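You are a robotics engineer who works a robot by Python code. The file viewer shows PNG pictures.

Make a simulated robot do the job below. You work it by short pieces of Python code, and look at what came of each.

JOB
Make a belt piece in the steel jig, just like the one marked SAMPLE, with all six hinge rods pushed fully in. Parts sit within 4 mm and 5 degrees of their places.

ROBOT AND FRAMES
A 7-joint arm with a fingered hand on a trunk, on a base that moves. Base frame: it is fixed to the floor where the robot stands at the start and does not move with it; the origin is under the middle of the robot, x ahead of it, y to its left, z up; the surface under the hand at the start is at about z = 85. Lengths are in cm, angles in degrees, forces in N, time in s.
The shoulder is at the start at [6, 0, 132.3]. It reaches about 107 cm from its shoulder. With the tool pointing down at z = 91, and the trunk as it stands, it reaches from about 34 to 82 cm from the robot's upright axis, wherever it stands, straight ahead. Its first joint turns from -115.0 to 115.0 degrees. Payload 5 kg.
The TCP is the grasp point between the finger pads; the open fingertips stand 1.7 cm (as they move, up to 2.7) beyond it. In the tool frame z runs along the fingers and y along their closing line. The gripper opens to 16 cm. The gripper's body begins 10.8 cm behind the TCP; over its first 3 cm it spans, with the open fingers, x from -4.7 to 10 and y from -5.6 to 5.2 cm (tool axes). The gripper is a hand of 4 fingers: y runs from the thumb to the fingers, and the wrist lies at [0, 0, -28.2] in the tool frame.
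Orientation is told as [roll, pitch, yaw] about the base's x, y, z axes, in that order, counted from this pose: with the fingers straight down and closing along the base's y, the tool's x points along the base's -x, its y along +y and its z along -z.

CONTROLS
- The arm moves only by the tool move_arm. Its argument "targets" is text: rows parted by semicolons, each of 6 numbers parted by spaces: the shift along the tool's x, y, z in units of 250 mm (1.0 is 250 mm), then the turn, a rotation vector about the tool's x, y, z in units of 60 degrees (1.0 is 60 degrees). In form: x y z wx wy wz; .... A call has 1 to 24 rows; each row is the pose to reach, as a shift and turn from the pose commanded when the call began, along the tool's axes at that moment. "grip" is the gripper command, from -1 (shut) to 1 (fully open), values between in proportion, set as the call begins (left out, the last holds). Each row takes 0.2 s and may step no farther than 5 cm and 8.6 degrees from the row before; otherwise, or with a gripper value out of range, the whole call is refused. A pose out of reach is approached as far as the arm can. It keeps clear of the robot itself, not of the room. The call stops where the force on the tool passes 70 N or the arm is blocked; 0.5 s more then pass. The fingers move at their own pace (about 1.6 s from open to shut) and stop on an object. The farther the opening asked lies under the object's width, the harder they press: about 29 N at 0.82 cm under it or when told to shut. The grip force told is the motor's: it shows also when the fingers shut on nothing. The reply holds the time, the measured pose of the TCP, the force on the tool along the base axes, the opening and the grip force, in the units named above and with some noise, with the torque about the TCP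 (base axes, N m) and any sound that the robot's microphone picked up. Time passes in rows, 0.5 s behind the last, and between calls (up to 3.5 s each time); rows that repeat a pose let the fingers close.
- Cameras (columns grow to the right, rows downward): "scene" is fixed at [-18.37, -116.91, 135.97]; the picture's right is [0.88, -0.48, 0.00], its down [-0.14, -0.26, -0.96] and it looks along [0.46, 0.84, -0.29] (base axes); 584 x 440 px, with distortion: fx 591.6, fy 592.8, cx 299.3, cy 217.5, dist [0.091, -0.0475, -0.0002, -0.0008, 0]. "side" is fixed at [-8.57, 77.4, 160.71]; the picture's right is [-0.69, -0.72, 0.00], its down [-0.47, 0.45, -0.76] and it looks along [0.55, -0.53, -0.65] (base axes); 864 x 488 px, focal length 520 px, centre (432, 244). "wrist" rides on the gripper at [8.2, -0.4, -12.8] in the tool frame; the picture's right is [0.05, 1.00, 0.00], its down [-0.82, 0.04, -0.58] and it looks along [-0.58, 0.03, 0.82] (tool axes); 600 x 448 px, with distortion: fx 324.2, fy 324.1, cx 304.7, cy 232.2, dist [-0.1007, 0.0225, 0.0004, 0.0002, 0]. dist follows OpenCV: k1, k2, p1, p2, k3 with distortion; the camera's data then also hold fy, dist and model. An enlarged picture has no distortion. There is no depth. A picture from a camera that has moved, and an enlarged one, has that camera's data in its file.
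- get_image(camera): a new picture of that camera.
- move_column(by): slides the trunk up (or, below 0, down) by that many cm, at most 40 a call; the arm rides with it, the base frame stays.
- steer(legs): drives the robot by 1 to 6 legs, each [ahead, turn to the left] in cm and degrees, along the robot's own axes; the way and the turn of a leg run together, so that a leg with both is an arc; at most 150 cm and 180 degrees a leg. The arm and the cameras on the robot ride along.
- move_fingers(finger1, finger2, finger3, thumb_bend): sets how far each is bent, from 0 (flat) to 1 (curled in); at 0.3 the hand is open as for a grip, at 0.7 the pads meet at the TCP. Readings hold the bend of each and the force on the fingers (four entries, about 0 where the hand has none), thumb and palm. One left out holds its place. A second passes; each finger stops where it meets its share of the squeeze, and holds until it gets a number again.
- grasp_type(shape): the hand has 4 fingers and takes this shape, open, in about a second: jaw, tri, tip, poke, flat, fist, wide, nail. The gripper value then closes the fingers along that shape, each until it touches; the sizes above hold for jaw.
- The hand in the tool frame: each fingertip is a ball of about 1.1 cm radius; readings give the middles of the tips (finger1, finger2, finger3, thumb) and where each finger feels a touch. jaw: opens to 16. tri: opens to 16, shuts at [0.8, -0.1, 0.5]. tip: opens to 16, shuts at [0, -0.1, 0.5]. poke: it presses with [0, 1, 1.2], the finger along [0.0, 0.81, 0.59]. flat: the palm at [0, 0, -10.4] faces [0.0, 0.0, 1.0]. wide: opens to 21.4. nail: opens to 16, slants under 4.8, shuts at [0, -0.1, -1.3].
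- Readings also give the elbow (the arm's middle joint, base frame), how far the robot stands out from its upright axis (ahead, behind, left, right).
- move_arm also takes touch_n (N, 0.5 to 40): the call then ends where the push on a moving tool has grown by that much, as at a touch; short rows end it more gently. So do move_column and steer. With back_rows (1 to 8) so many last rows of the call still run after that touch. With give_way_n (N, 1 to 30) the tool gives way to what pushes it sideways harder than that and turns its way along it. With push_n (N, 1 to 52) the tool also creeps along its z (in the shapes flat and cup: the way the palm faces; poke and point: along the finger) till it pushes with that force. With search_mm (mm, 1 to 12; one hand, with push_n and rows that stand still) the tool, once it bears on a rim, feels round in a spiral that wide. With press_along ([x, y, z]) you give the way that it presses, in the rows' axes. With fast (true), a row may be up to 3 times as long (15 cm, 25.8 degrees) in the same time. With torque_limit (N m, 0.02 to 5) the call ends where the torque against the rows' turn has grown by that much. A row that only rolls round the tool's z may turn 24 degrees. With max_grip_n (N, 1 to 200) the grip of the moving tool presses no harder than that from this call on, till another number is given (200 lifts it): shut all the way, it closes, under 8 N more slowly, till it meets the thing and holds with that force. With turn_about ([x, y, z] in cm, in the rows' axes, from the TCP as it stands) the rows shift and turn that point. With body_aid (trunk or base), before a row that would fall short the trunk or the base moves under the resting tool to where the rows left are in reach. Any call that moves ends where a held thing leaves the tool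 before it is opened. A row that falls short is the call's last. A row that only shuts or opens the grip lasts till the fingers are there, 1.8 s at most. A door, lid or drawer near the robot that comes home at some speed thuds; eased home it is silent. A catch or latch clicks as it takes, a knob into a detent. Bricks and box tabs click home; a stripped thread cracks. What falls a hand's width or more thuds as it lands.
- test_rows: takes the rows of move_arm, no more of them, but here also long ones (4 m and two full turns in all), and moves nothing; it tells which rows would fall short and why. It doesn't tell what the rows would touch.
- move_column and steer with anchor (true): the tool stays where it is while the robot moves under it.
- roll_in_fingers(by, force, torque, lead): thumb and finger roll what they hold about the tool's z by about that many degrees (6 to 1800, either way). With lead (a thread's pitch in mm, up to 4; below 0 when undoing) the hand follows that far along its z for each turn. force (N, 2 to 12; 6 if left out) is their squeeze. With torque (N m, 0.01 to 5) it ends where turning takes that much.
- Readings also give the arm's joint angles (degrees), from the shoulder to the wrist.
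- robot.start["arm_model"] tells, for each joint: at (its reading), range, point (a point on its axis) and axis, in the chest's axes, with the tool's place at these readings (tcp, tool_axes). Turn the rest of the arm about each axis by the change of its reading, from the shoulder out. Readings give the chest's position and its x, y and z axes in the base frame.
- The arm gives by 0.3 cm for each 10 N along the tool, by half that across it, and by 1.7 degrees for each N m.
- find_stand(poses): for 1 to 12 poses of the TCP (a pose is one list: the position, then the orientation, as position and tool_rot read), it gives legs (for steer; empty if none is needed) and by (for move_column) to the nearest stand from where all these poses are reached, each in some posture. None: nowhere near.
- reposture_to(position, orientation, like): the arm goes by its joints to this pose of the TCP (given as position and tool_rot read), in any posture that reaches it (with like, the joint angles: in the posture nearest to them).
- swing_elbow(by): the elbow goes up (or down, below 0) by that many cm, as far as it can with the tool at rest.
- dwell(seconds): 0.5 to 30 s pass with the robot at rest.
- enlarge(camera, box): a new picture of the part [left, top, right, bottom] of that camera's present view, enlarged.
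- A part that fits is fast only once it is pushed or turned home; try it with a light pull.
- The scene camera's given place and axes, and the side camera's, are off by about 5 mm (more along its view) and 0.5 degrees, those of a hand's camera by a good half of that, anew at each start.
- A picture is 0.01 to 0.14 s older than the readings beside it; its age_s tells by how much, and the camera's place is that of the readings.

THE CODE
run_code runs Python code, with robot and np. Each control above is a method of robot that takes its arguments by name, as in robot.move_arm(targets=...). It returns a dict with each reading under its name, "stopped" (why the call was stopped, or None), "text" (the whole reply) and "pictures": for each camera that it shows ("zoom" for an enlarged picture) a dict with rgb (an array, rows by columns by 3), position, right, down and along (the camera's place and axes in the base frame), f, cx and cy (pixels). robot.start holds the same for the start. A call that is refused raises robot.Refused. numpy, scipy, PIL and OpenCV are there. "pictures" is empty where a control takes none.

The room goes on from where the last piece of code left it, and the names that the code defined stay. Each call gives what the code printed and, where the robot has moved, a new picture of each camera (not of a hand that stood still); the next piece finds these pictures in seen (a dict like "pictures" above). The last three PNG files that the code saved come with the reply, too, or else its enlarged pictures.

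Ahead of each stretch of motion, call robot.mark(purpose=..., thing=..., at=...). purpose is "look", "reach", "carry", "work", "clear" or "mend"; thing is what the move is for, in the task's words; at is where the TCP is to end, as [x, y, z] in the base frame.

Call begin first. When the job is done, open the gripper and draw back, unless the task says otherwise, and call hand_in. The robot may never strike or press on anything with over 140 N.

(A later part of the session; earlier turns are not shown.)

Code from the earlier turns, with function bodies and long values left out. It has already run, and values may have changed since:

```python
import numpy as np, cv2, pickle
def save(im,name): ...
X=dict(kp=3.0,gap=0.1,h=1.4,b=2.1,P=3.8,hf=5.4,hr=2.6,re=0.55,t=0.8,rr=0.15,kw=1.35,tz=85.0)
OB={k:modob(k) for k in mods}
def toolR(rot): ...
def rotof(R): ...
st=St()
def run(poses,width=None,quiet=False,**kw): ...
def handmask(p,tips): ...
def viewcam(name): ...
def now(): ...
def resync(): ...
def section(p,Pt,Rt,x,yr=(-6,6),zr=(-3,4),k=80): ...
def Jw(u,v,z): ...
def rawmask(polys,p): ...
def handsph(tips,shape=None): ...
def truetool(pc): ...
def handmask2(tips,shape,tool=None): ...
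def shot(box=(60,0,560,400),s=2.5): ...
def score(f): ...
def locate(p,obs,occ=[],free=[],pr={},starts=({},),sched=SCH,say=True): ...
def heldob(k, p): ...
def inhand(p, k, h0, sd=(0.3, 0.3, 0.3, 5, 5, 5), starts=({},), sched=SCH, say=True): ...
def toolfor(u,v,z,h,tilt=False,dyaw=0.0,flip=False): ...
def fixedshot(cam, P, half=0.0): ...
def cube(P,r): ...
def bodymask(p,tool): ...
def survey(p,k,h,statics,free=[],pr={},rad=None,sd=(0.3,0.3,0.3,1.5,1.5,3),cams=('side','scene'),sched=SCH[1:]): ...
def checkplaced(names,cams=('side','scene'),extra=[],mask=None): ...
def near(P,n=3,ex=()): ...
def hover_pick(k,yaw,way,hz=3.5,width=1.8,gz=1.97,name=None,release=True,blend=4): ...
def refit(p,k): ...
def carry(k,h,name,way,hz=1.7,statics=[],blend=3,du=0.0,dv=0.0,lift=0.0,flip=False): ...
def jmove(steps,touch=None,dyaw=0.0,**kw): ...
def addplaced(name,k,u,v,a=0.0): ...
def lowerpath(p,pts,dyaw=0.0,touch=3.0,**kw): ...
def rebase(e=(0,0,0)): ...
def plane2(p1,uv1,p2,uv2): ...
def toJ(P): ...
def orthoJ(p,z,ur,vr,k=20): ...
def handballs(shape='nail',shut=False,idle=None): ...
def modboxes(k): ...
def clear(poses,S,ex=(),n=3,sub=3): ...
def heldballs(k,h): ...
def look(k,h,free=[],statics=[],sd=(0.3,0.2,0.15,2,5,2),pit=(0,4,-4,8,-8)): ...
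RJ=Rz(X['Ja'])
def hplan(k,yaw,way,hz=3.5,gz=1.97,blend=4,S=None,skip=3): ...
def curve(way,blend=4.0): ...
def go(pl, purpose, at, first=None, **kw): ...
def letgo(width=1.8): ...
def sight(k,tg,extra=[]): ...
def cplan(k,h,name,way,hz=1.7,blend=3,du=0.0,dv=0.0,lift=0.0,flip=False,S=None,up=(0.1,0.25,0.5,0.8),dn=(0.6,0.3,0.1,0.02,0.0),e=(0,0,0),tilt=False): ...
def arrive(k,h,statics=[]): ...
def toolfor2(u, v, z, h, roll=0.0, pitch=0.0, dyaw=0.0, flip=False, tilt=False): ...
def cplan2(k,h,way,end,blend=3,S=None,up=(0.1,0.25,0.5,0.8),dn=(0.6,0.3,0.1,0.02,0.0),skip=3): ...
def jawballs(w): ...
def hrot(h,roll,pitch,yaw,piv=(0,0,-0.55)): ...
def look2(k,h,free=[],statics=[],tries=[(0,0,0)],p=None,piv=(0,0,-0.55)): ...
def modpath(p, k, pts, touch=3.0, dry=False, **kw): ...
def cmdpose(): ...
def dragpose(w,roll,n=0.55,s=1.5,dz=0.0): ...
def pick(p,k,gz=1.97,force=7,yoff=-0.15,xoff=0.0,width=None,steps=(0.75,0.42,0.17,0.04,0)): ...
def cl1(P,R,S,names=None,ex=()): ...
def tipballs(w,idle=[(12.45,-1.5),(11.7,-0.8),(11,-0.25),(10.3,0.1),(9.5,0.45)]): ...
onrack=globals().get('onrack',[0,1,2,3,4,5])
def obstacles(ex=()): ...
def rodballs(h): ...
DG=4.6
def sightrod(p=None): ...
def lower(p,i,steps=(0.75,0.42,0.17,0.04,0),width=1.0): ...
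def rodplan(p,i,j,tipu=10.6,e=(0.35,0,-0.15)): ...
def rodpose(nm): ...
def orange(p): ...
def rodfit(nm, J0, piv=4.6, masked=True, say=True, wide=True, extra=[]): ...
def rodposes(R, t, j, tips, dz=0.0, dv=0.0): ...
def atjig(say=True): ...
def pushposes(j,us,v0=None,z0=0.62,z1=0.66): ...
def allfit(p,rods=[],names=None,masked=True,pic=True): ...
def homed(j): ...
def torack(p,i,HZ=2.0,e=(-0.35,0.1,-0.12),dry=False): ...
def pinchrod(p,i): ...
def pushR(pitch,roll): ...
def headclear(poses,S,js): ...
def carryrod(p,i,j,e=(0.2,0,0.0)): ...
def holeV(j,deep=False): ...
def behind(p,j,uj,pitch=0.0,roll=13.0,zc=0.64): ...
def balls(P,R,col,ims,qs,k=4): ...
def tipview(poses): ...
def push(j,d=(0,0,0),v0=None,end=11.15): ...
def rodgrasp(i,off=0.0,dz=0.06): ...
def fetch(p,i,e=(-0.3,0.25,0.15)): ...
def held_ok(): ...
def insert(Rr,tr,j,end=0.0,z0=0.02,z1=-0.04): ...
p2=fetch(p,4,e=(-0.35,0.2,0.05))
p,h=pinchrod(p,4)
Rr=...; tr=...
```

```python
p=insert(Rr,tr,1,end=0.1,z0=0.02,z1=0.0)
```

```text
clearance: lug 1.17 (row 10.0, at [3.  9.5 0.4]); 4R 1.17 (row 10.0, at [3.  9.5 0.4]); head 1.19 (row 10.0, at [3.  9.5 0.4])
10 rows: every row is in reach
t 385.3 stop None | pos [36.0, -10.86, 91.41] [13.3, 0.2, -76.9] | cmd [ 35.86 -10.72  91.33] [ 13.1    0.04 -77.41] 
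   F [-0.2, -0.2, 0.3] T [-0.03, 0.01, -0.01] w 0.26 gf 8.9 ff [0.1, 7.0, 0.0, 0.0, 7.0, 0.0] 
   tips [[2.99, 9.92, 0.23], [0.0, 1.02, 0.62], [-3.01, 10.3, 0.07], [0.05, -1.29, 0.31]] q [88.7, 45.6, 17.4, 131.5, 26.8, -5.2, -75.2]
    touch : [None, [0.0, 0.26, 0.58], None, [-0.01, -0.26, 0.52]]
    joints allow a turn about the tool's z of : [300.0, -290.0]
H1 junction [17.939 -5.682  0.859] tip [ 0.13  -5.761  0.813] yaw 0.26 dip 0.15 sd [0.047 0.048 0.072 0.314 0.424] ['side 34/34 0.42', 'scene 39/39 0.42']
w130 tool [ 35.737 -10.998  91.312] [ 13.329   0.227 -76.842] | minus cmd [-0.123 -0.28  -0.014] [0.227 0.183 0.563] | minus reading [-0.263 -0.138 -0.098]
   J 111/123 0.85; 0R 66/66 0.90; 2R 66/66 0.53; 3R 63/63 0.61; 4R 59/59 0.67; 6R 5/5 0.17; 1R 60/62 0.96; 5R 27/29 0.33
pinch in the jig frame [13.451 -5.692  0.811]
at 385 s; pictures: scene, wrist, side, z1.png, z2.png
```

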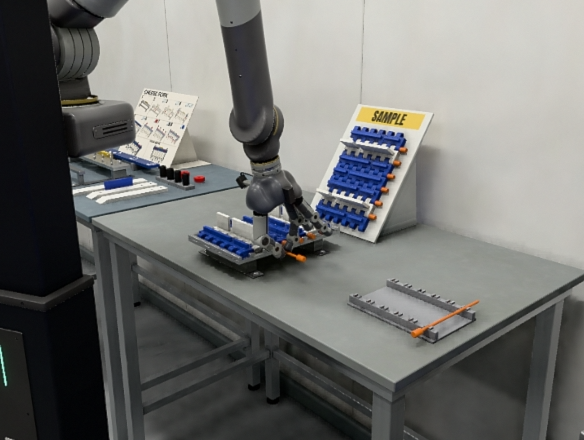

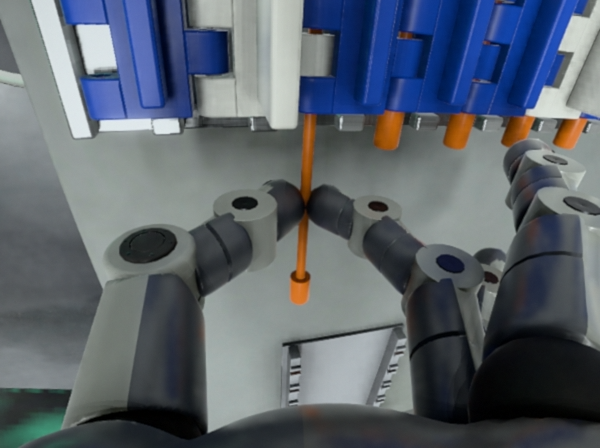

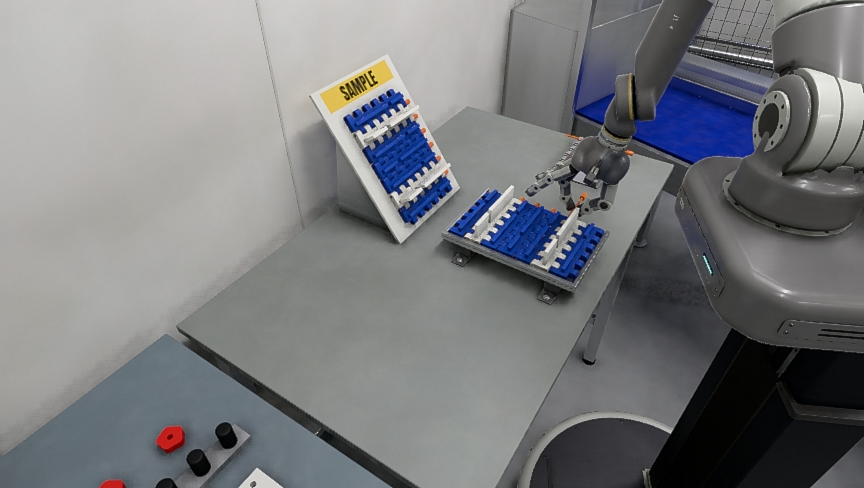

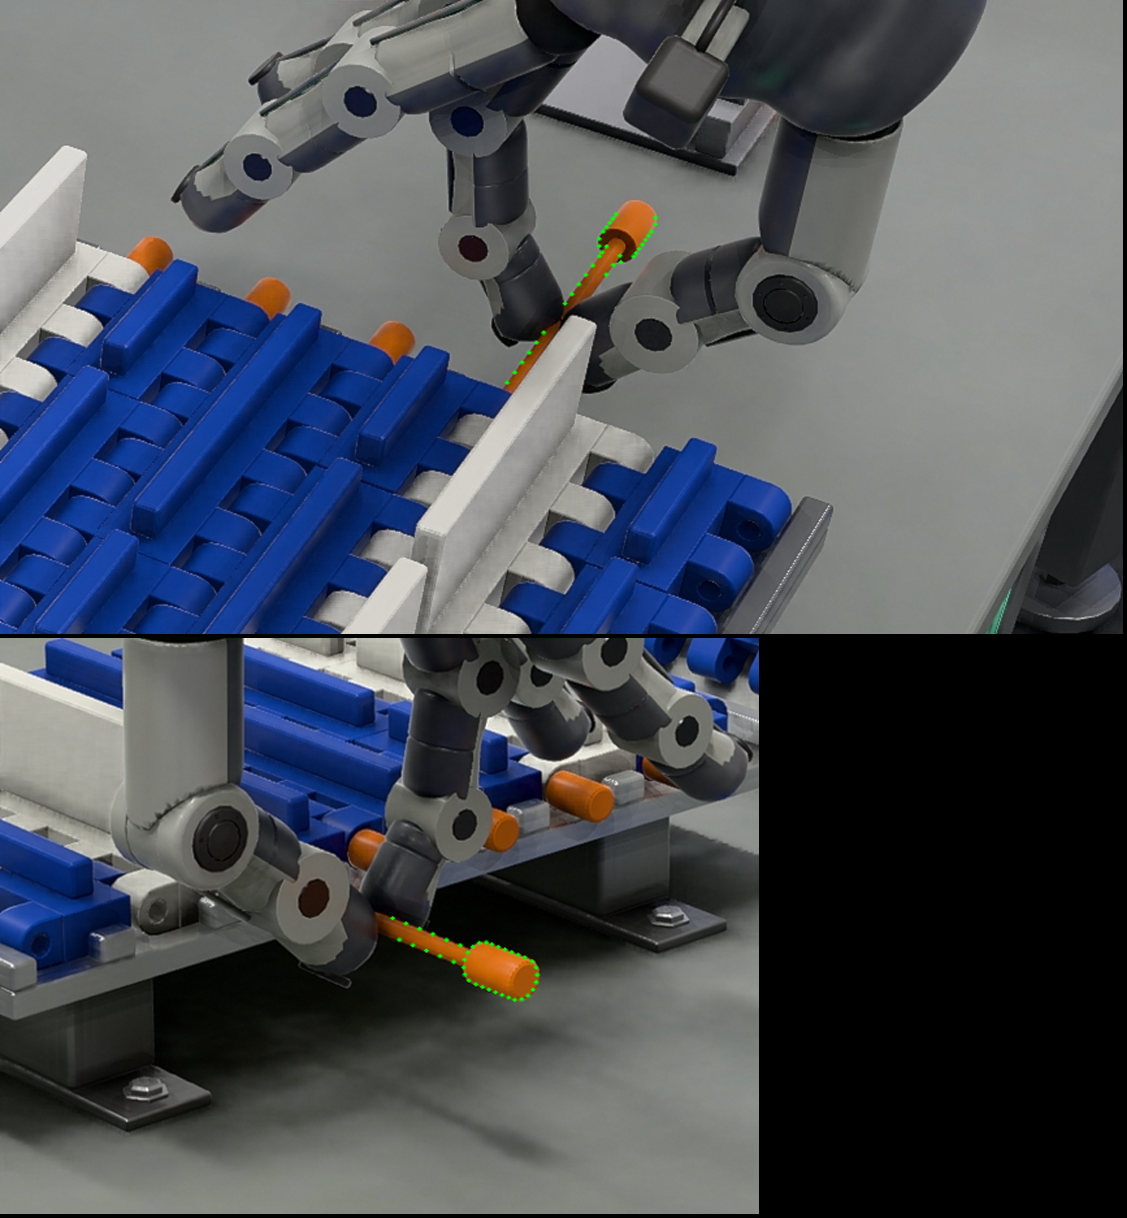

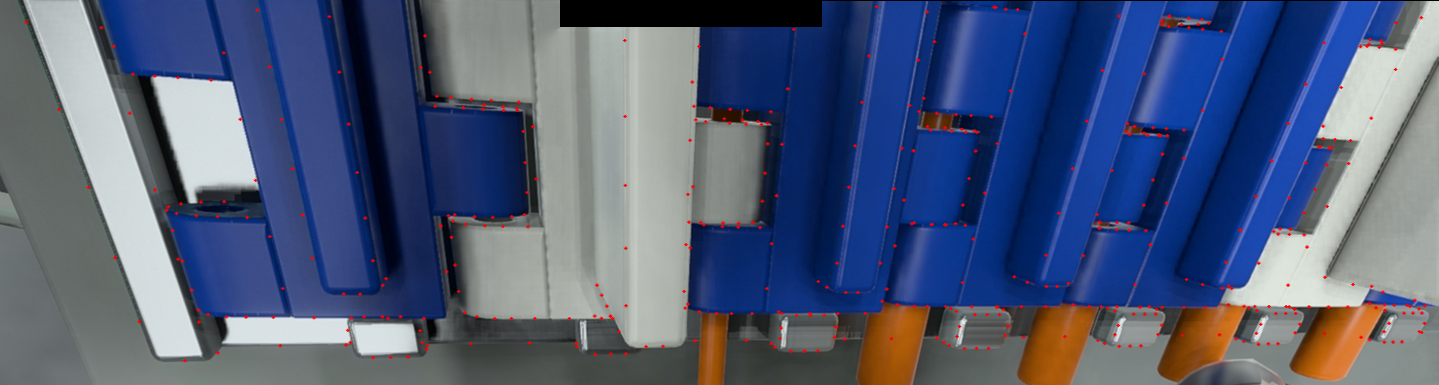

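```python
r=behind(p,1,17.94,pitch=15,roll=12,zc=0.70)
if r: tipview([(st.P,st.R),(np.array(r['position'])+[-0.17,-0.15,-0.03],toolR(r['tool_rot']))])
```

```text
clearance: 5R 1.66 (row 0.0, at [ 3.  12.4 -1.5]); head 1.87 (row 0.0, at [0.  2.7 0.5]); lug 2.34 (row 0.0, at [ 0.6 -4.  -1.7])
8 rows: every row is in reach
t 388.0 stop None | pos [37.59, -18.7, 91.09] [11.9, 14.6, -77.3] | cmd [ 37.41 -18.93  91.11] [ 12.    15.   -77.25] 
   F [0.1, -0.4, 0.5] T [0.0, -0.02, -0.03] w 2.41 gf 0.0 ff [0.1, 0.1, 0.0, 0.0, 0.0, 0.1] 
   tips [[2.96, 12.53, -1.54], [-0.04, 2.17, 0.55], [-2.98, 12.21, -1.32], [-0.03, -2.39, 0.47]] q [90.6, 51.3, 8.0, 110.4, 17.8, 31.5, -89.0]
    joints allow a turn about the tool's z of : [310.0, -120.0]
H1 junction [17.683 -5.691  0.64 ] tip [-0.125 -5.714  0.679] yaw 0.07 dip -0.13 sd [0.12  0.054 0.058 0.317 0.431] ['side 46/46 0.35', 'scene 9/13 0.44']
push point by reading [21.367 -5.686  0.646] by command [21.44  -5.712  0.7  ]
at 388 s; pictures: scene, wrist, side, z1.png, z2.png, z3.png
```

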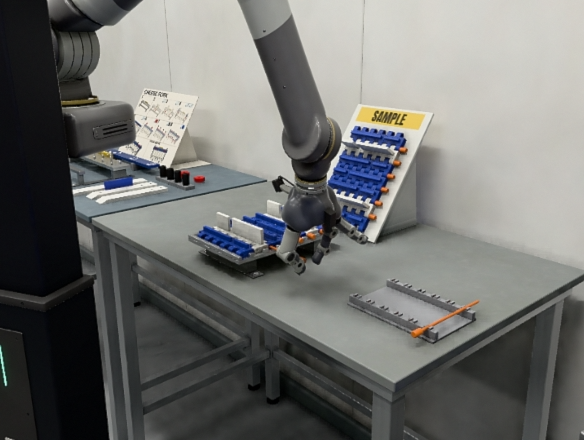

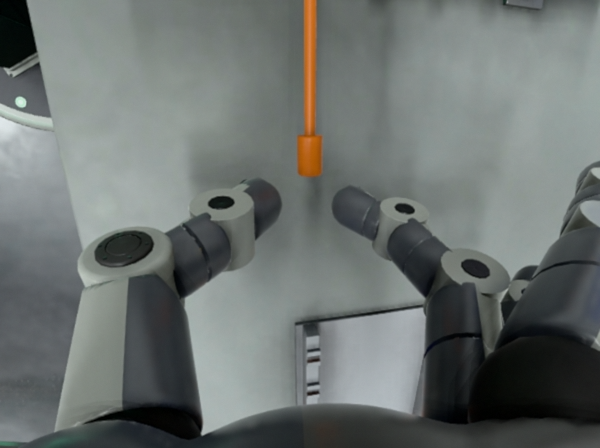

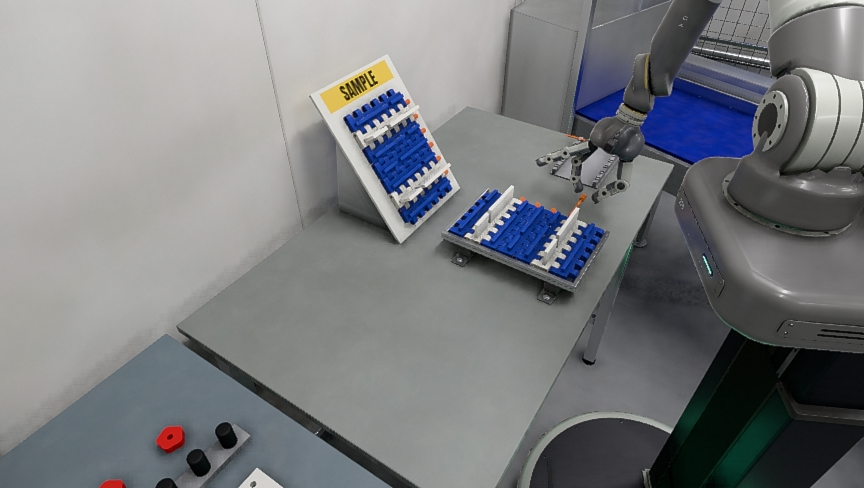

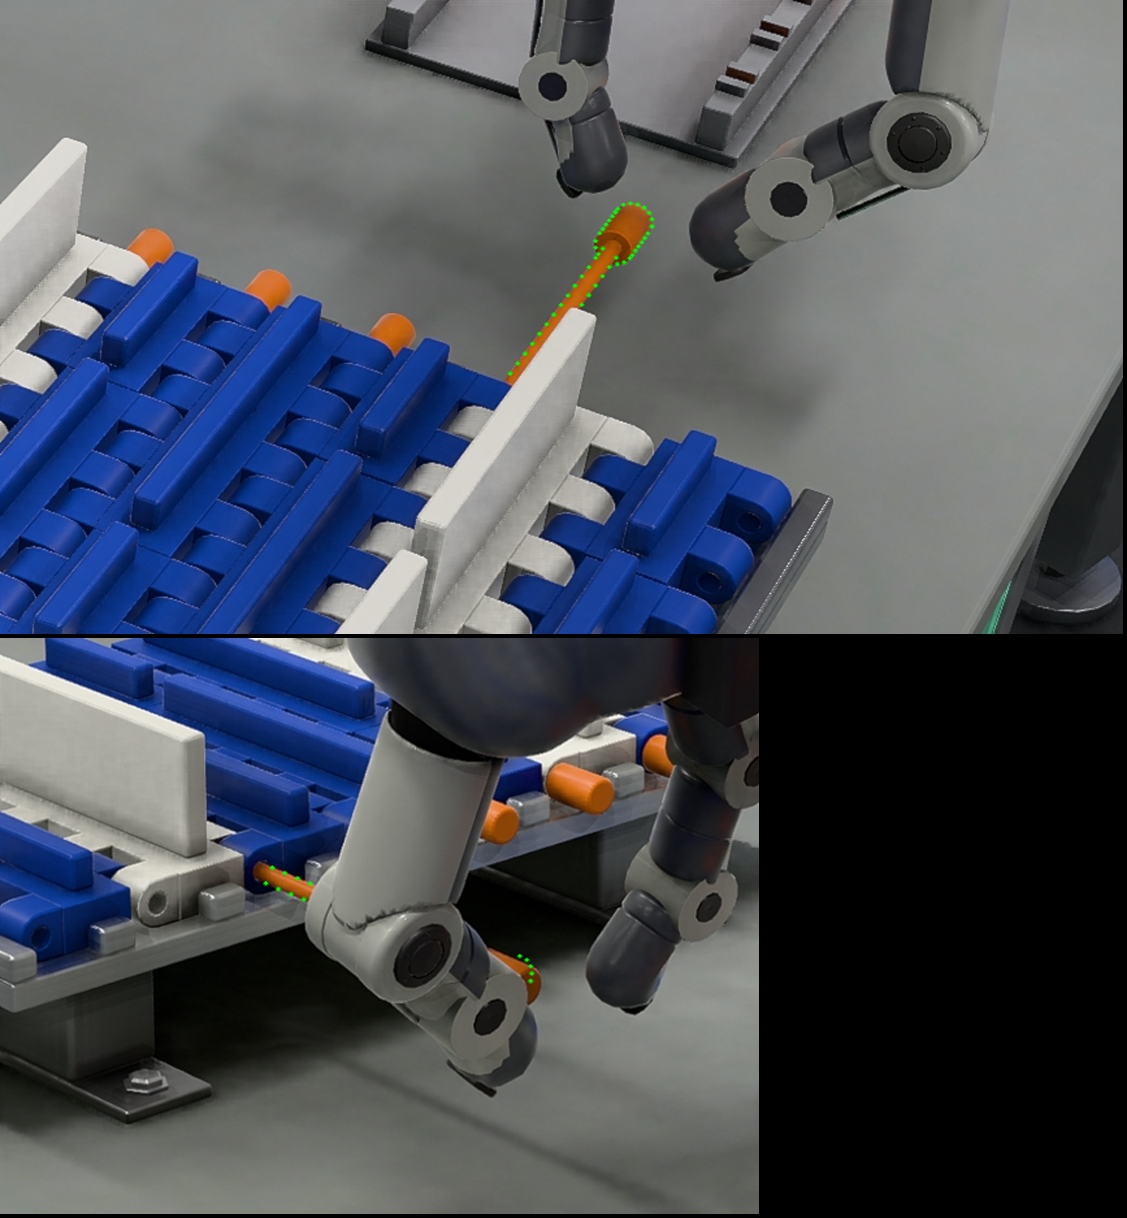

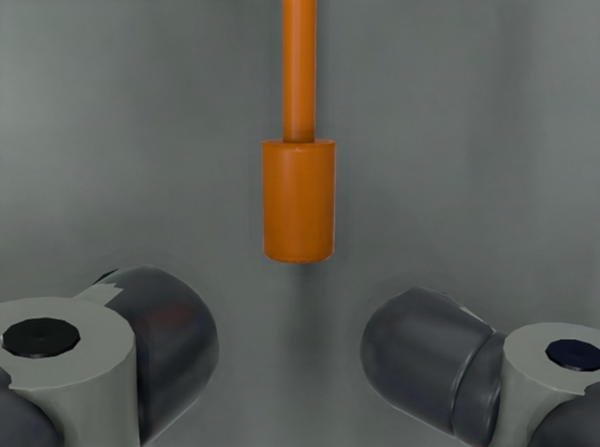

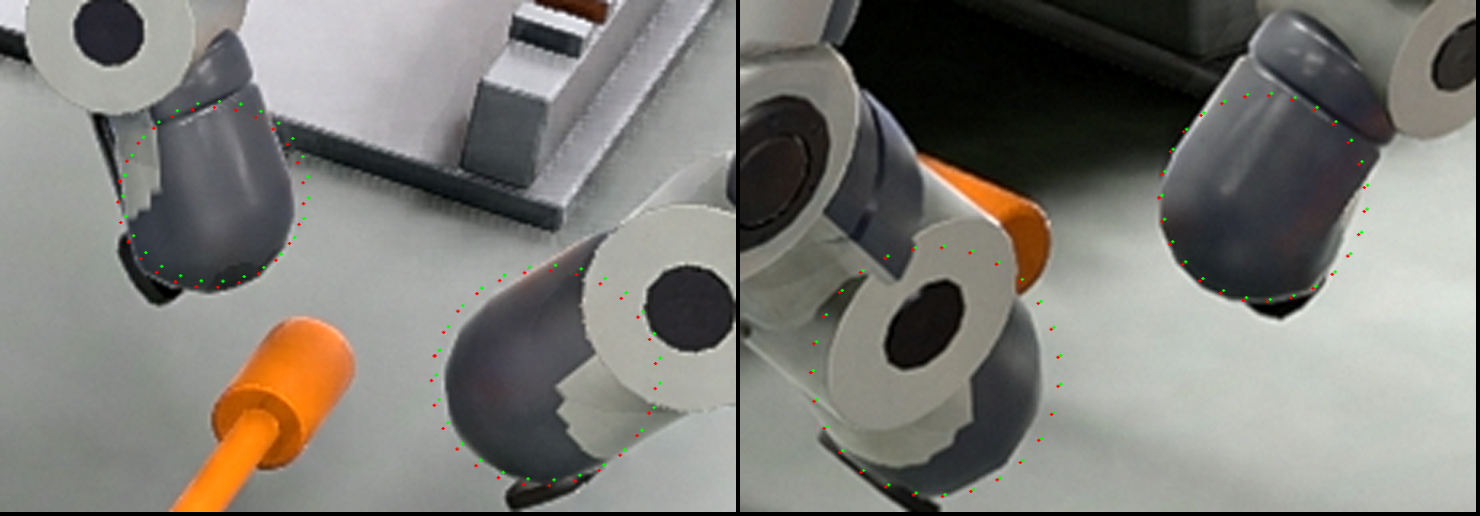

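```python
p=push(1,d=(-0.07,-0.07,-0.06),v0=-5.71,end=11.17)
```

```text
clearance: plate 0.53 (row 10.0, at [ 0.  -1.5  0.4]); lug 0.66 (row 10.0, at [ 0.  -1.5  0.4]); head 0.91 (row 10.0, at [ 0.   2.1 -0.1])
15 rows: every row is in reach
t 394.2 stop None | pos [35.49, -8.91, 91.07] [11.9, 14.5, -77.3] | cmd [35.12 -8.92 91.07] [ 12.    15.   -77.25] 
   F [0.6, -2.3, 0.0] T [-0.05, 0.0, 0.0] w 0.34 gf 0.1 ff [0.0, 0.6, 0.0, 0.0, 0.5, 0.0] 
   tips [[3.07, 12.07, -1.17], [0.03, 1.35, 0.62], [-3.01, 12.54, -1.53], [0.02, -1.48, 0.39]] q [89.8, 48.0, 14.8, 124.6, 26.0, 16.7, -85.0]
    touch : [None, [0.73, 0.63, 0.64], None, [0.73, -0.53, 0.69]]
    joints allow a turn about the tool's z of : [310.0, -160.0]
pinch in the jig frame [11.28  -5.769  0.465]
  0L(0.02,-0.12,-0.1) 0R(0.03,-0.08,-0.6) 1L(-0.01,-0.12,-0.8) 1R(-0.00,-0.02,0.5) 2L(-0.07,-0.03,0.3) 2R(-0.14,0.03,0.2) 3L(-0.06,-0.08,0.2) 3R(-0.14,-0.01,0.3) 4L(-0.07,-0.07,0.1) 4R(-0.13,0.00,-0.3) 5L(-0.07,-0.08,0.3) 5R(-0.13,0.01,-0.3) 6L(-0.06,0.05,-0.0) 6R(-0.14,0.07,-0.6)
   H3 junction [8.833 1.827 0.655] belt side 8.82 gap 0.01 ['side 14/14 1.16', 'scene 16/16 0.22', 'w131 19/19 0.42']
   H4 junction [8.78  5.646 0.661] belt side 8.82 gap -0.04 ['side 11/11 1.26', 'scene 28/28 0.31', 'w131 19/19 0.46']
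   H5 junction [8.792 9.549 0.673] belt side 8.82 gap -0.02 ['scene 17/17 0.23', 'w131 4/4 0.21']
   H2 junction [ 8.817 -1.856  0.597] belt side 8.82 gap -0.00 ['side 13/14 0.45', 'w131 19/19 0.29']
   H1 junction [ 8.809 -5.589  0.642] belt side 8.82 gap -0.01 ['side 9/9 0.34', 'scene 3/3 0.63', 'w131 20/20 0.27']
push point [11.263 -5.653  0.503]
at 394 s; pictures: scene, wrist, side, z2.png, z1.png
```

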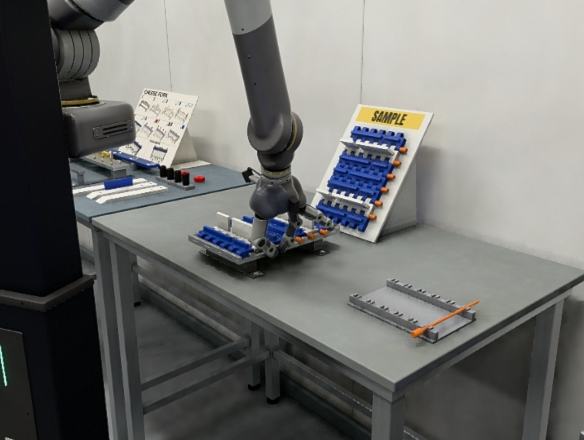

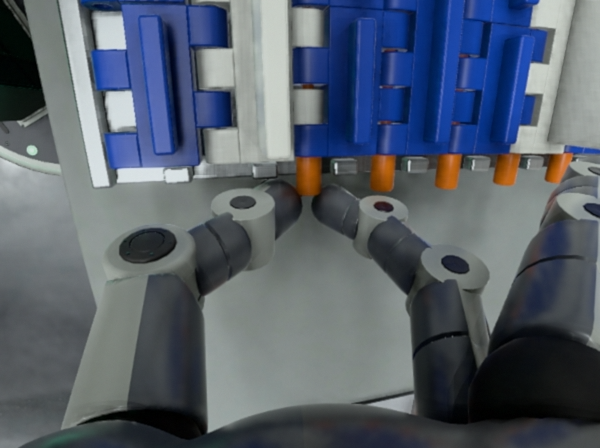

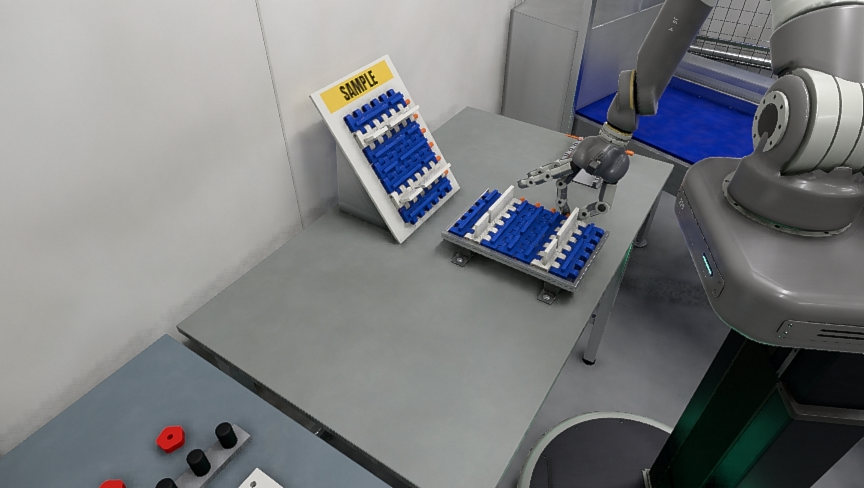

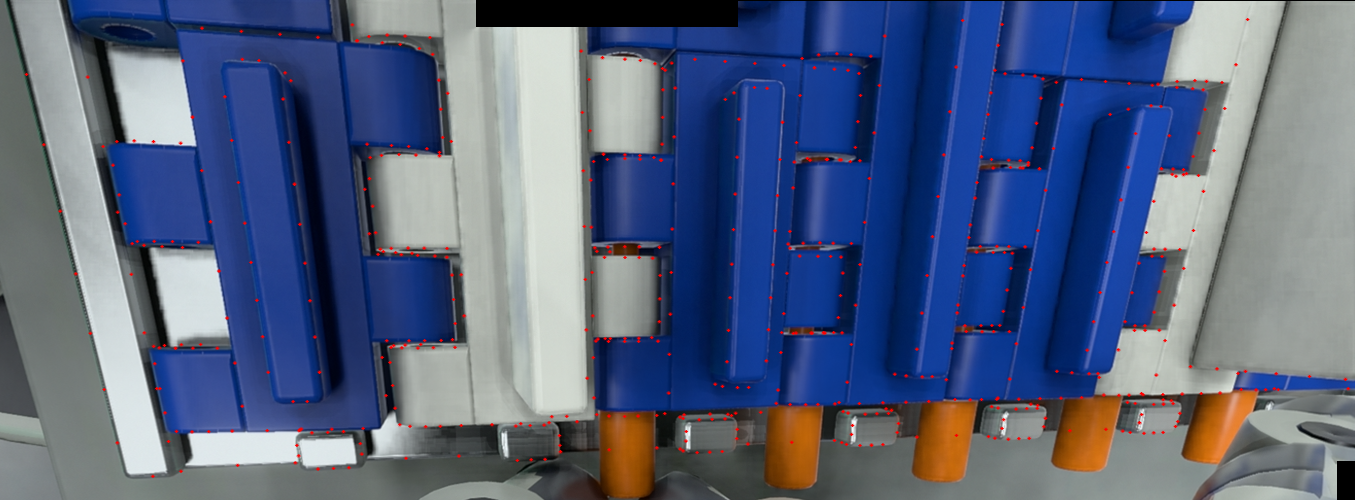

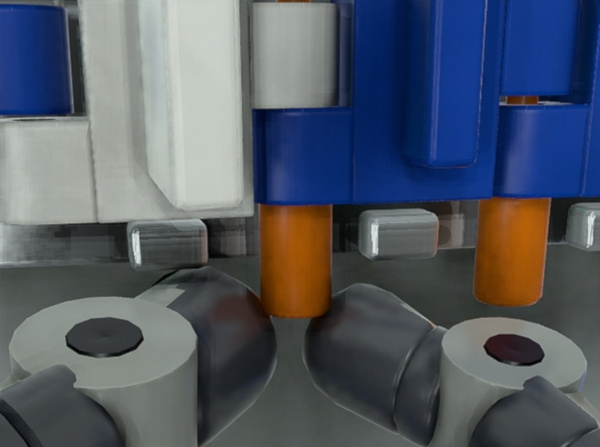

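```python
V=np.array([[X['w%d_%d'%(n,i)] for i in range(6)] for n in (112,113,114,117,118,119,122,123,124,127,128,129)]); mu=V.mean(0); sdv=V.std(0); print(mu,sdv)
def sightrod(p=None):
    if p is None: p=shot((0,0,600,400))
    nm=p['name']; pr={nm+'_%d'%i:(mu[i],max(sdv[i],0.05)) for i in range(6)}
    for i in range(6): X[nm+'_%d'%i]=mu[i]
    locate(p,[OB['R%d'%i] for i in onrack],pr=pr,starts=[{'_0':a,'_1':d*0.82,'_2':d*0.58} for d in (-0.15,0,0.15) for a in (-0.1,0.1)]); save(p['fit'].show(p,pad=120),'z1.png'); return p
p2=fetch(p,5,e=(-0.25,0.2,0.05))
if p2: p=p2
```

```text
[-0.131  0.338  0.131 -0.101 -0.126  0.046] [0.056 0.058 0.091 0.039 0.049 0.06 ]
   clearance: R5 0.54 (row 15.0, at [ 0.  -1.8  0.5]); rack post 1.19 (row 15.0, at [ 0.  -1.8  0.5]); rack bar 1.40 (row 15.0, at [ 0.  -1.8  0.5]); head 1.63 (row 0.0, at [ 0.  -1.8  0.5])
18 rows: every row is in reach
t 398.0 stop None | pos [47.49, -46.0, 89.64] [12.7, 0.2, -167.4] | cmd [ 47.33 -46.19  89.78] [  13.      0.   -167.26] 
   F [0.0, -0.3, -0.1] T [0.02, -0.01, -0.01] w 1.02 gf 0.0 ff [0.1, 0.0, 0.1, 0.0, 0.0, 0.0] 
   tips [[2.98, 12.2, -1.22], [0.01, 1.64, 0.69], [-3.01, 12.54, -1.53], [-0.01, -1.76, 0.31]] q [63.8, 74.3, -36.5, 69.2, 33.4, 44.7, -2.5]
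    joints allow a turn about the tool's z of : [190.0, -220.0]
w132 tool [ 47.041 -46.018  89.715] [  12.856    0.168 -167.386] | minus cmd [-0.037 -0.029 -0.12 ] [-0.144  0.168 -0.129] | minus reading [-0.449 -0.018  0.075]
   R5 70/70 0.40
hover error [ 0.02  -0.042  1.88 ]
t 399.2 stop None | pos [47.43, -45.93, 87.94] [13.2, -0.2, -167.4] | cmd [ 47.08 -45.99  87.83] [  13.      0.   -167.26] 
   F [-0.3, -0.7, -0.2] T [-0.03, 0.02, 0.02] w 1.02 gf 0.1 ff [0.1, 0.1, 0.1, 0.0, 0.1, 0.0] 
   tips [[2.98, 12.2, -1.22], [0.01, 1.64, 0.69], [-3.01, 12.54, -1.53], [-0.01, -1.76, 0.31]] q [63.9, 76.2, -36.2, 68.2, 33.9, 43.3, -1.6]
    joints allow a turn about the tool's z of : [190.0, -220.0]
w133 tool [ 46.966 -46.045  87.871] [  13.233   -0.236 -167.465] | minus cmd [-0.111 -0.056  0.036] [ 0.233 -0.236 -0.208] | minus reading [-0.464 -0.115 -0.069]
   R5 74/74 0.61
error in tool axes [-0.121  0.037 -0.029]
at 399 s; pictures: scene, wrist, side, z1.png, z2.png
```

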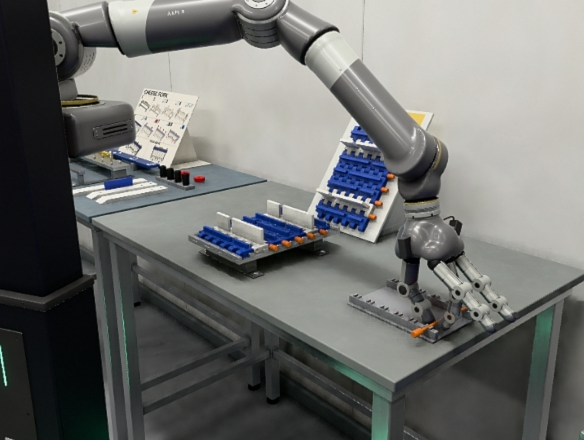

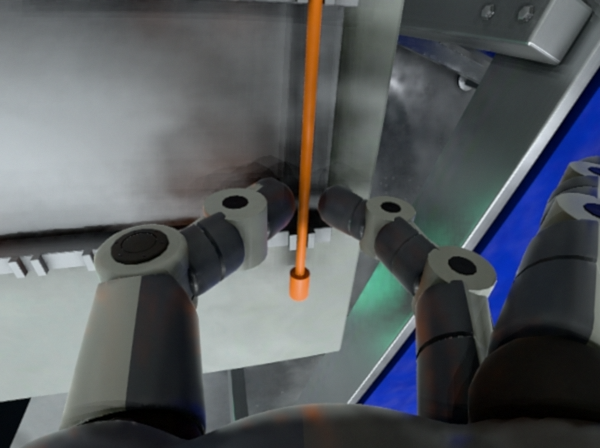

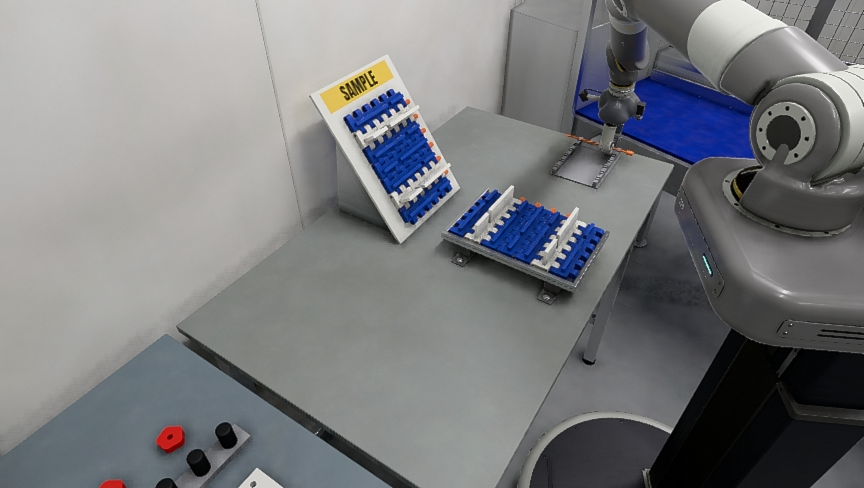

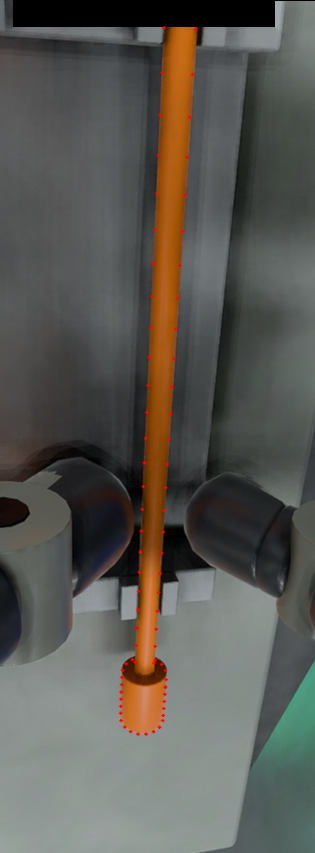

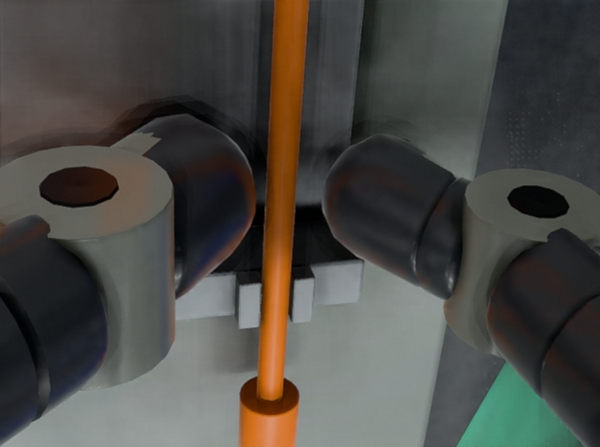

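```python
Pg,Rg=rodgrasp(5,dz=0.03); st.P,st.R=p['tool']; Pg=Pg+Rg@[-0.1,0,0]
r=run([(Pg,Rg),(Pg,Rg)],width=0,max_grip_n=9)
p=sightrod(); h=inhand(p,'R5',[DG-0.3,-0.08,-0.5,0,0,180],sd=(0.3,0.3,0.1,0.1,1,2))
z=robot.enlarge(camera='wrist',box=[210,140,410,290])['pictures']['zoom']; save(z['rgb'],'z2.png')
if held_ok(): Rr,tr=carryrod(p,5,0,e=(0.05,-0.1,-0.2))
```

```text
t 400.1 stop None | pos [47.34, -45.9, 87.83] [12.8, 0.2, -166.9] | cmd [ 46.98 -46.01  87.8 ] [  13.      0.   -167.26] 
   F [0.7, 0.1, -0.4] T [0.02, 0.01, -0.02] w 0.1 gf 8.5 ff [0.1, 3.6, 0.1, 0.1, 3.6, 0.0] 
   tips [[2.98, 11.97, -1.02], [-0.03, 1.1, 0.53], [-3.01, 12.38, -1.44], [0.02, -1.31, 0.38]] q [64.4, 76.1, -35.6, 68.2, 34.0, 43.3, -2.6]
    touch : [None, [-0.02, 0.22, 0.45], None, [0.01, -0.27, 0.57]]
    joints allow a turn about the tool's z of : [190.0, -220.0]
w134 tool [ 46.967 -45.895  87.878] [  12.843    0.153 -166.931] | minus cmd [-0.013  0.117  0.073] [-0.157  0.153  0.326] | minus reading [-0.373  0.005  0.048]
   R5 68/68 0.49
w134 in hand [  4.241  -0.009  -0.506  -0.      0.022 179.749] sd [0.101 0.014 0.089 0.1   0.932 0.104] 65 / 65 0.46 px
   clearance: rack post 1.34 (row 0.0, at [ 0.  -1.4  0.4]); rack bar 1.65 (row 0.0, at [ 0.  -1.4  0.4]); rack plate 2.75 (row 0.0, at [ 0.  -1.4  0.4])
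   clearance: plate 0.94 (row 15.3, at [13.4  0.1  0.5]); lug 1.33 (row 14.3, at [13.4  0.1  0.5]); 1R 1.52 (row 15.3, at [13.4  0.1  0.5])
19 rows: every row is in reach
t 404.1 stop None | pos [34.95, -21.99, 91.38] [12.7, 0.1, -77.5] | cmd [ 34.24 -22.01  91.43] [ 12.84   0.15 -77.01] 
   F [0.4, 0.0, 0.0] T [0.01, -0.06, -0.01] w 0.17 gf 9.1 ff [0.0, 7.2, 0.0, 0.0, 7.1, 0.1] 
   tips [[2.98, 10.77, -0.17], [0.05, 0.99, 0.53], [-3.02, 9.49, 0.56], [0.02, -1.31, 0.38]] q [95.9, 46.9, 12.2, 121.2, 17.3, 7.7, -82.1]
    touch : [None, [-0.05, 0.22, 0.54], None, [-0.06, -0.3, 0.45]]
    joints allow a turn about the tool's z of : [320.0, -160.0]
hole at V -9.47 z 0.72
H0 junction [28.508 -9.153  1.016] tip [10.701 -9.085  0.823] yaw -0.22 dip 0.62 sd [0.03  0.015 0.028 0.117 0.169] ['side 78/81 0.24', 'scene 42/42 0.33']
at 404 s; pictures: scene, wrist, side, z2.png, z1.png
```

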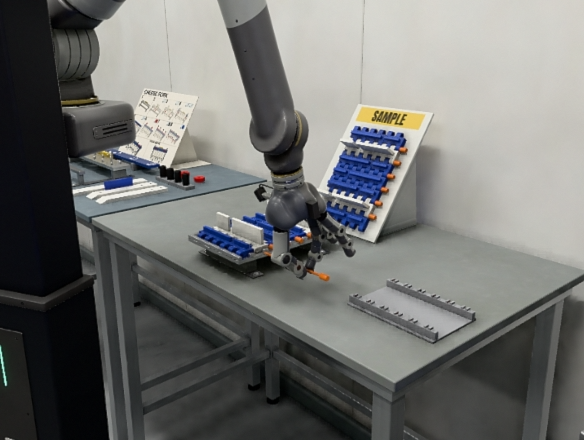

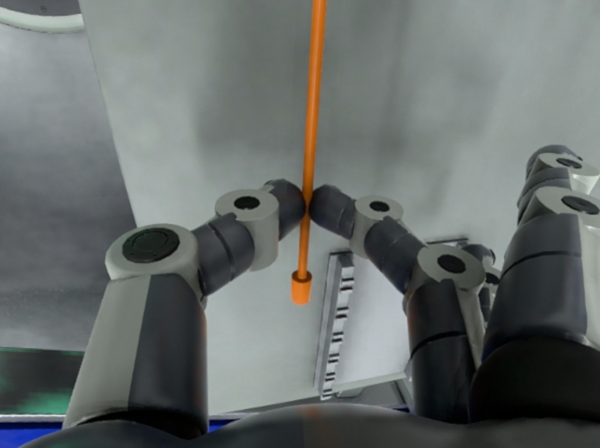

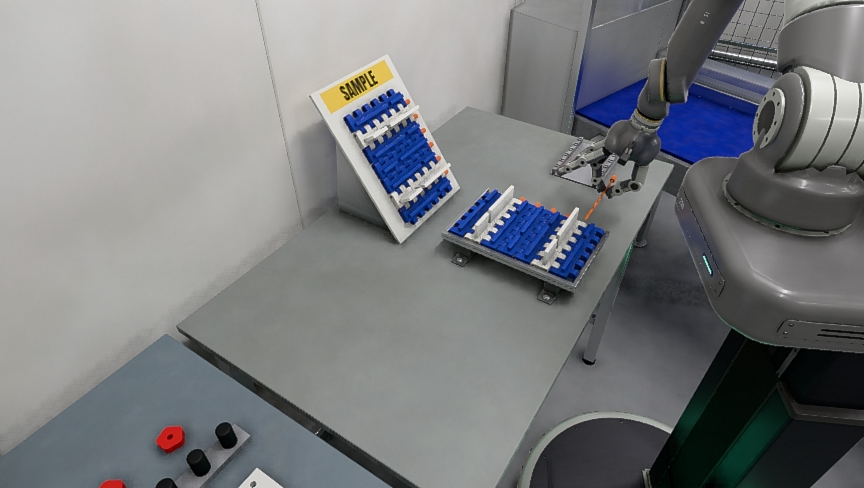

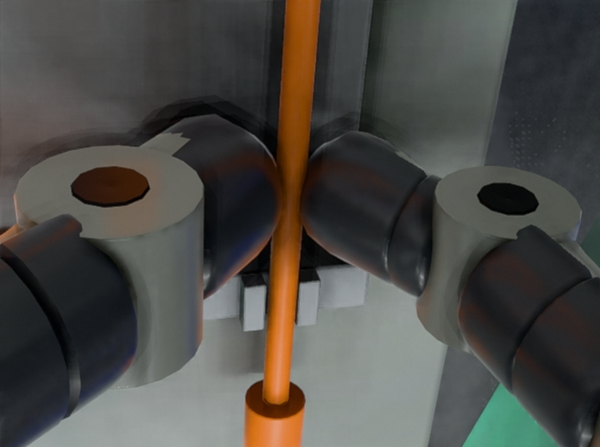

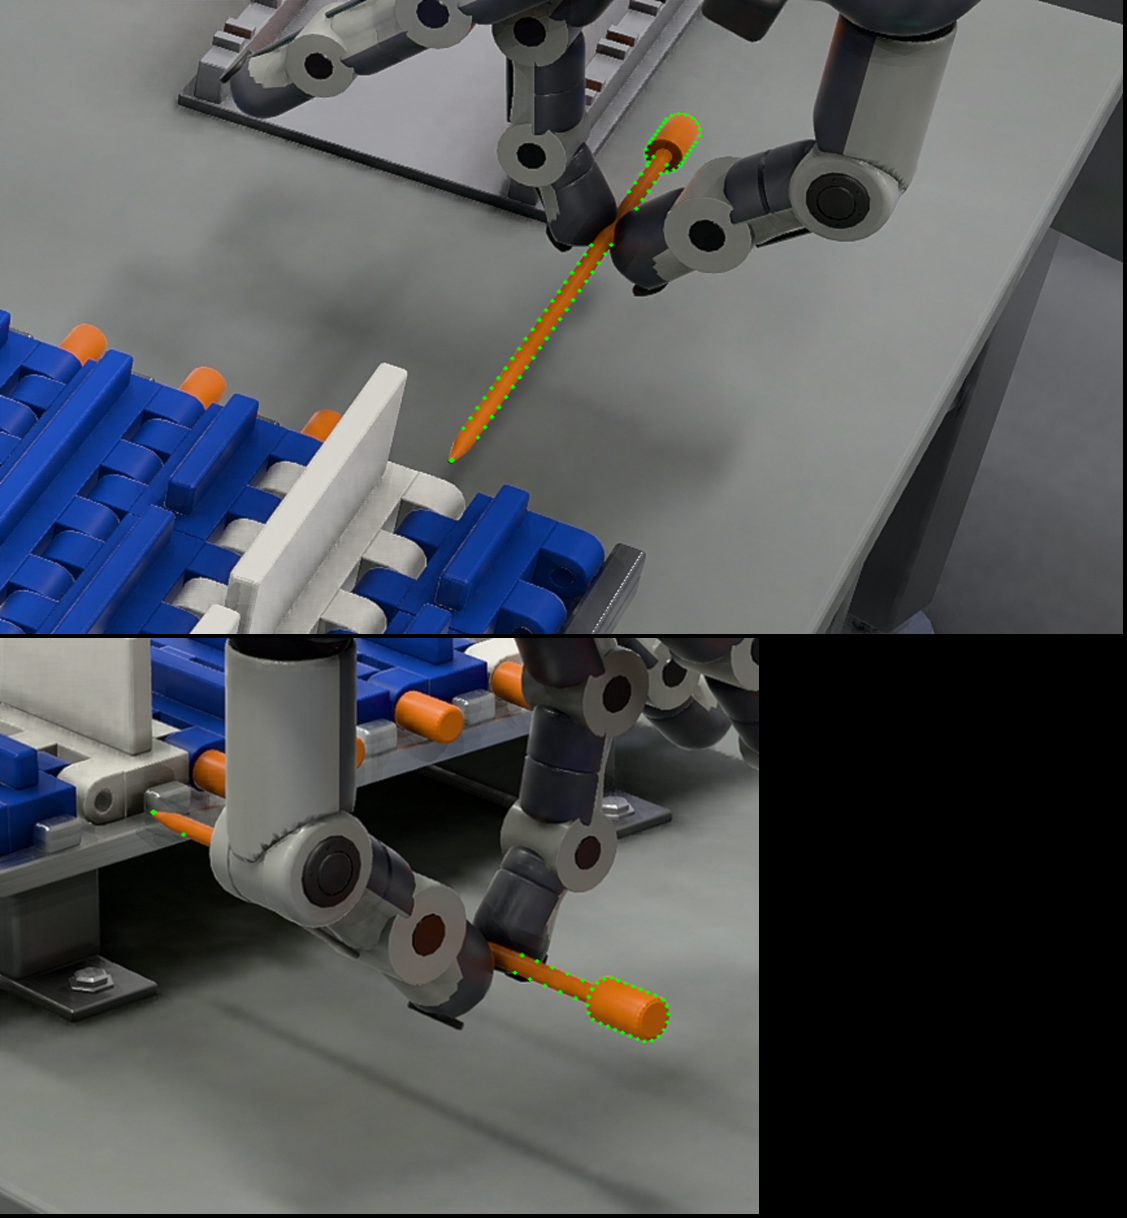

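```python
Pc,Rc=cmdpose(); print('reading - commanded (jig axes)',(np.array(st.r['position'])-Pc)@RJ,np.array(st.r['tool_rot'])-rotof(Rc))
rs=[robot.get_image(camera='wrist') for _ in range(6)]
print([k for k in rs[0]]); 
if 'position' in rs[0]: print((np.array([q['position'] for q in rs])-Pc)@RJ)
# history of (reading - my commanded) at the hovers and after the insertions
for L in st.log[-42:]:
    j=toJ(L['P']); d=(np.array(L['r']['position'])-L['P'])@RJ
    if abs(rotof(L['R'])[2]+77)<2: print(L['r']['time_s'],np.round(j,1),np.round(d,2),np.round(np.array(L['r']['tool_rot'])-rotof(L['R']),2))
```

```text
reading - commanded (jig axes) [-0.018  0.194 -0.066] [-0.001 -0.01  -0.313]
['stopped', 'text', 'taken', 'pictures']
271.9 [-5.9  7.7  4.5] [0. 0. 0.] [-0. -0.  0.]
273.4 [-5.9  7.5  4.5] [-0.08  0.13 -0.1 ] [-0. -0.  0.]
284.1 [24.   1.5  1.3] [ 0.04  0.28 -0.1 ] [ 0.3  -0.06  0.11]
289.1 [13.4  2.   1. ] [-0.11 -0.07  0.22] [0.3  0.01 0.27]
291.9 [21.5  1.7  1.1] [-0.16  0.27  0.26] [ 0.1   0.2  -0.15]
298.4 [11.4  1.7  1.1] [-0.09  0.4  -0.02] [ 0.1   0.1  -0.15]
299.8 [11.1  1.6  1.3] [ 0.09  0.36 -0.22] [ 0.1   0.1  -0.15]
309.5 [23.9  5.5  1.2] [ 0.24  0.47 -0.03] [-0.    0.2  -0.64]
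314.5 [13.   5.6  1.2] [0.24 0.14 0.2 ] [ 0.3   0.07 -0.59]
317.2 [21.5  5.6  1.1] [-0.02  0.43 -0.21] [-0.1  -0.1   0.05]
323.4 [11.4  5.6  1.1] [-0.19  0.16  0.06] [-0.   -0.1   0.05]
333.3 [24.   9.2  1.2] [ 0.38  0.31 -0.19] [-0.09 -0.05 -0.05]
338.1 [13.   9.5  1.3] [ 0.07  0.02 -0.36] [-0.29 -0.47  0.02]
341.0 [21.5  9.4  1.2] [-0.11  0.39 -0.11] [-0.3  -0.   -0.15]
346.9 [11.4  9.5  1.1] [0.03 0.4  0.06] [-0.2  -0.1  -0.15]
356.9 [24.  -2.2  1.3] [ 0.15  0.25 -0.13] [ 0.15 -0.15  0.06]
361.7 [13.3 -1.8  1.2] [ 0.04 -0.1  -0.08] [ 0.05 -0.29  0.03]
364.4 [21.6 -2.1  1.2] [-0.07  0.26 -0.04] [-0.1   0.2  -0.05]
370.4 [11.5 -2.1  1.1] [-0.03  0.12  0.17] [-0.1   0.1  -0.05]
380.5 [24.  -5.9  1.4] [ 0.25  0.26 -0.2 ] [0.3  0.32 0.25]
385.3 [13.4 -5.5  1.3] [0.17 0.11 0.08] [0.2  0.16 0.51]
388.0 [21.8 -5.8  1.1] [-0.18  0.23 -0.02] [-0.1  -0.4  -0.05]
394.2 [11.5 -5.9  1.1] [ 0.07  0.36 -0.  ] [-0.1  -0.5  -0.05]
404.1 [24.1 -9.6  1.4] [ 0.14  0.7  -0.05] [-0.14 -0.05 -0.49]
at 404 s; pictures: scene, wrist, side
```

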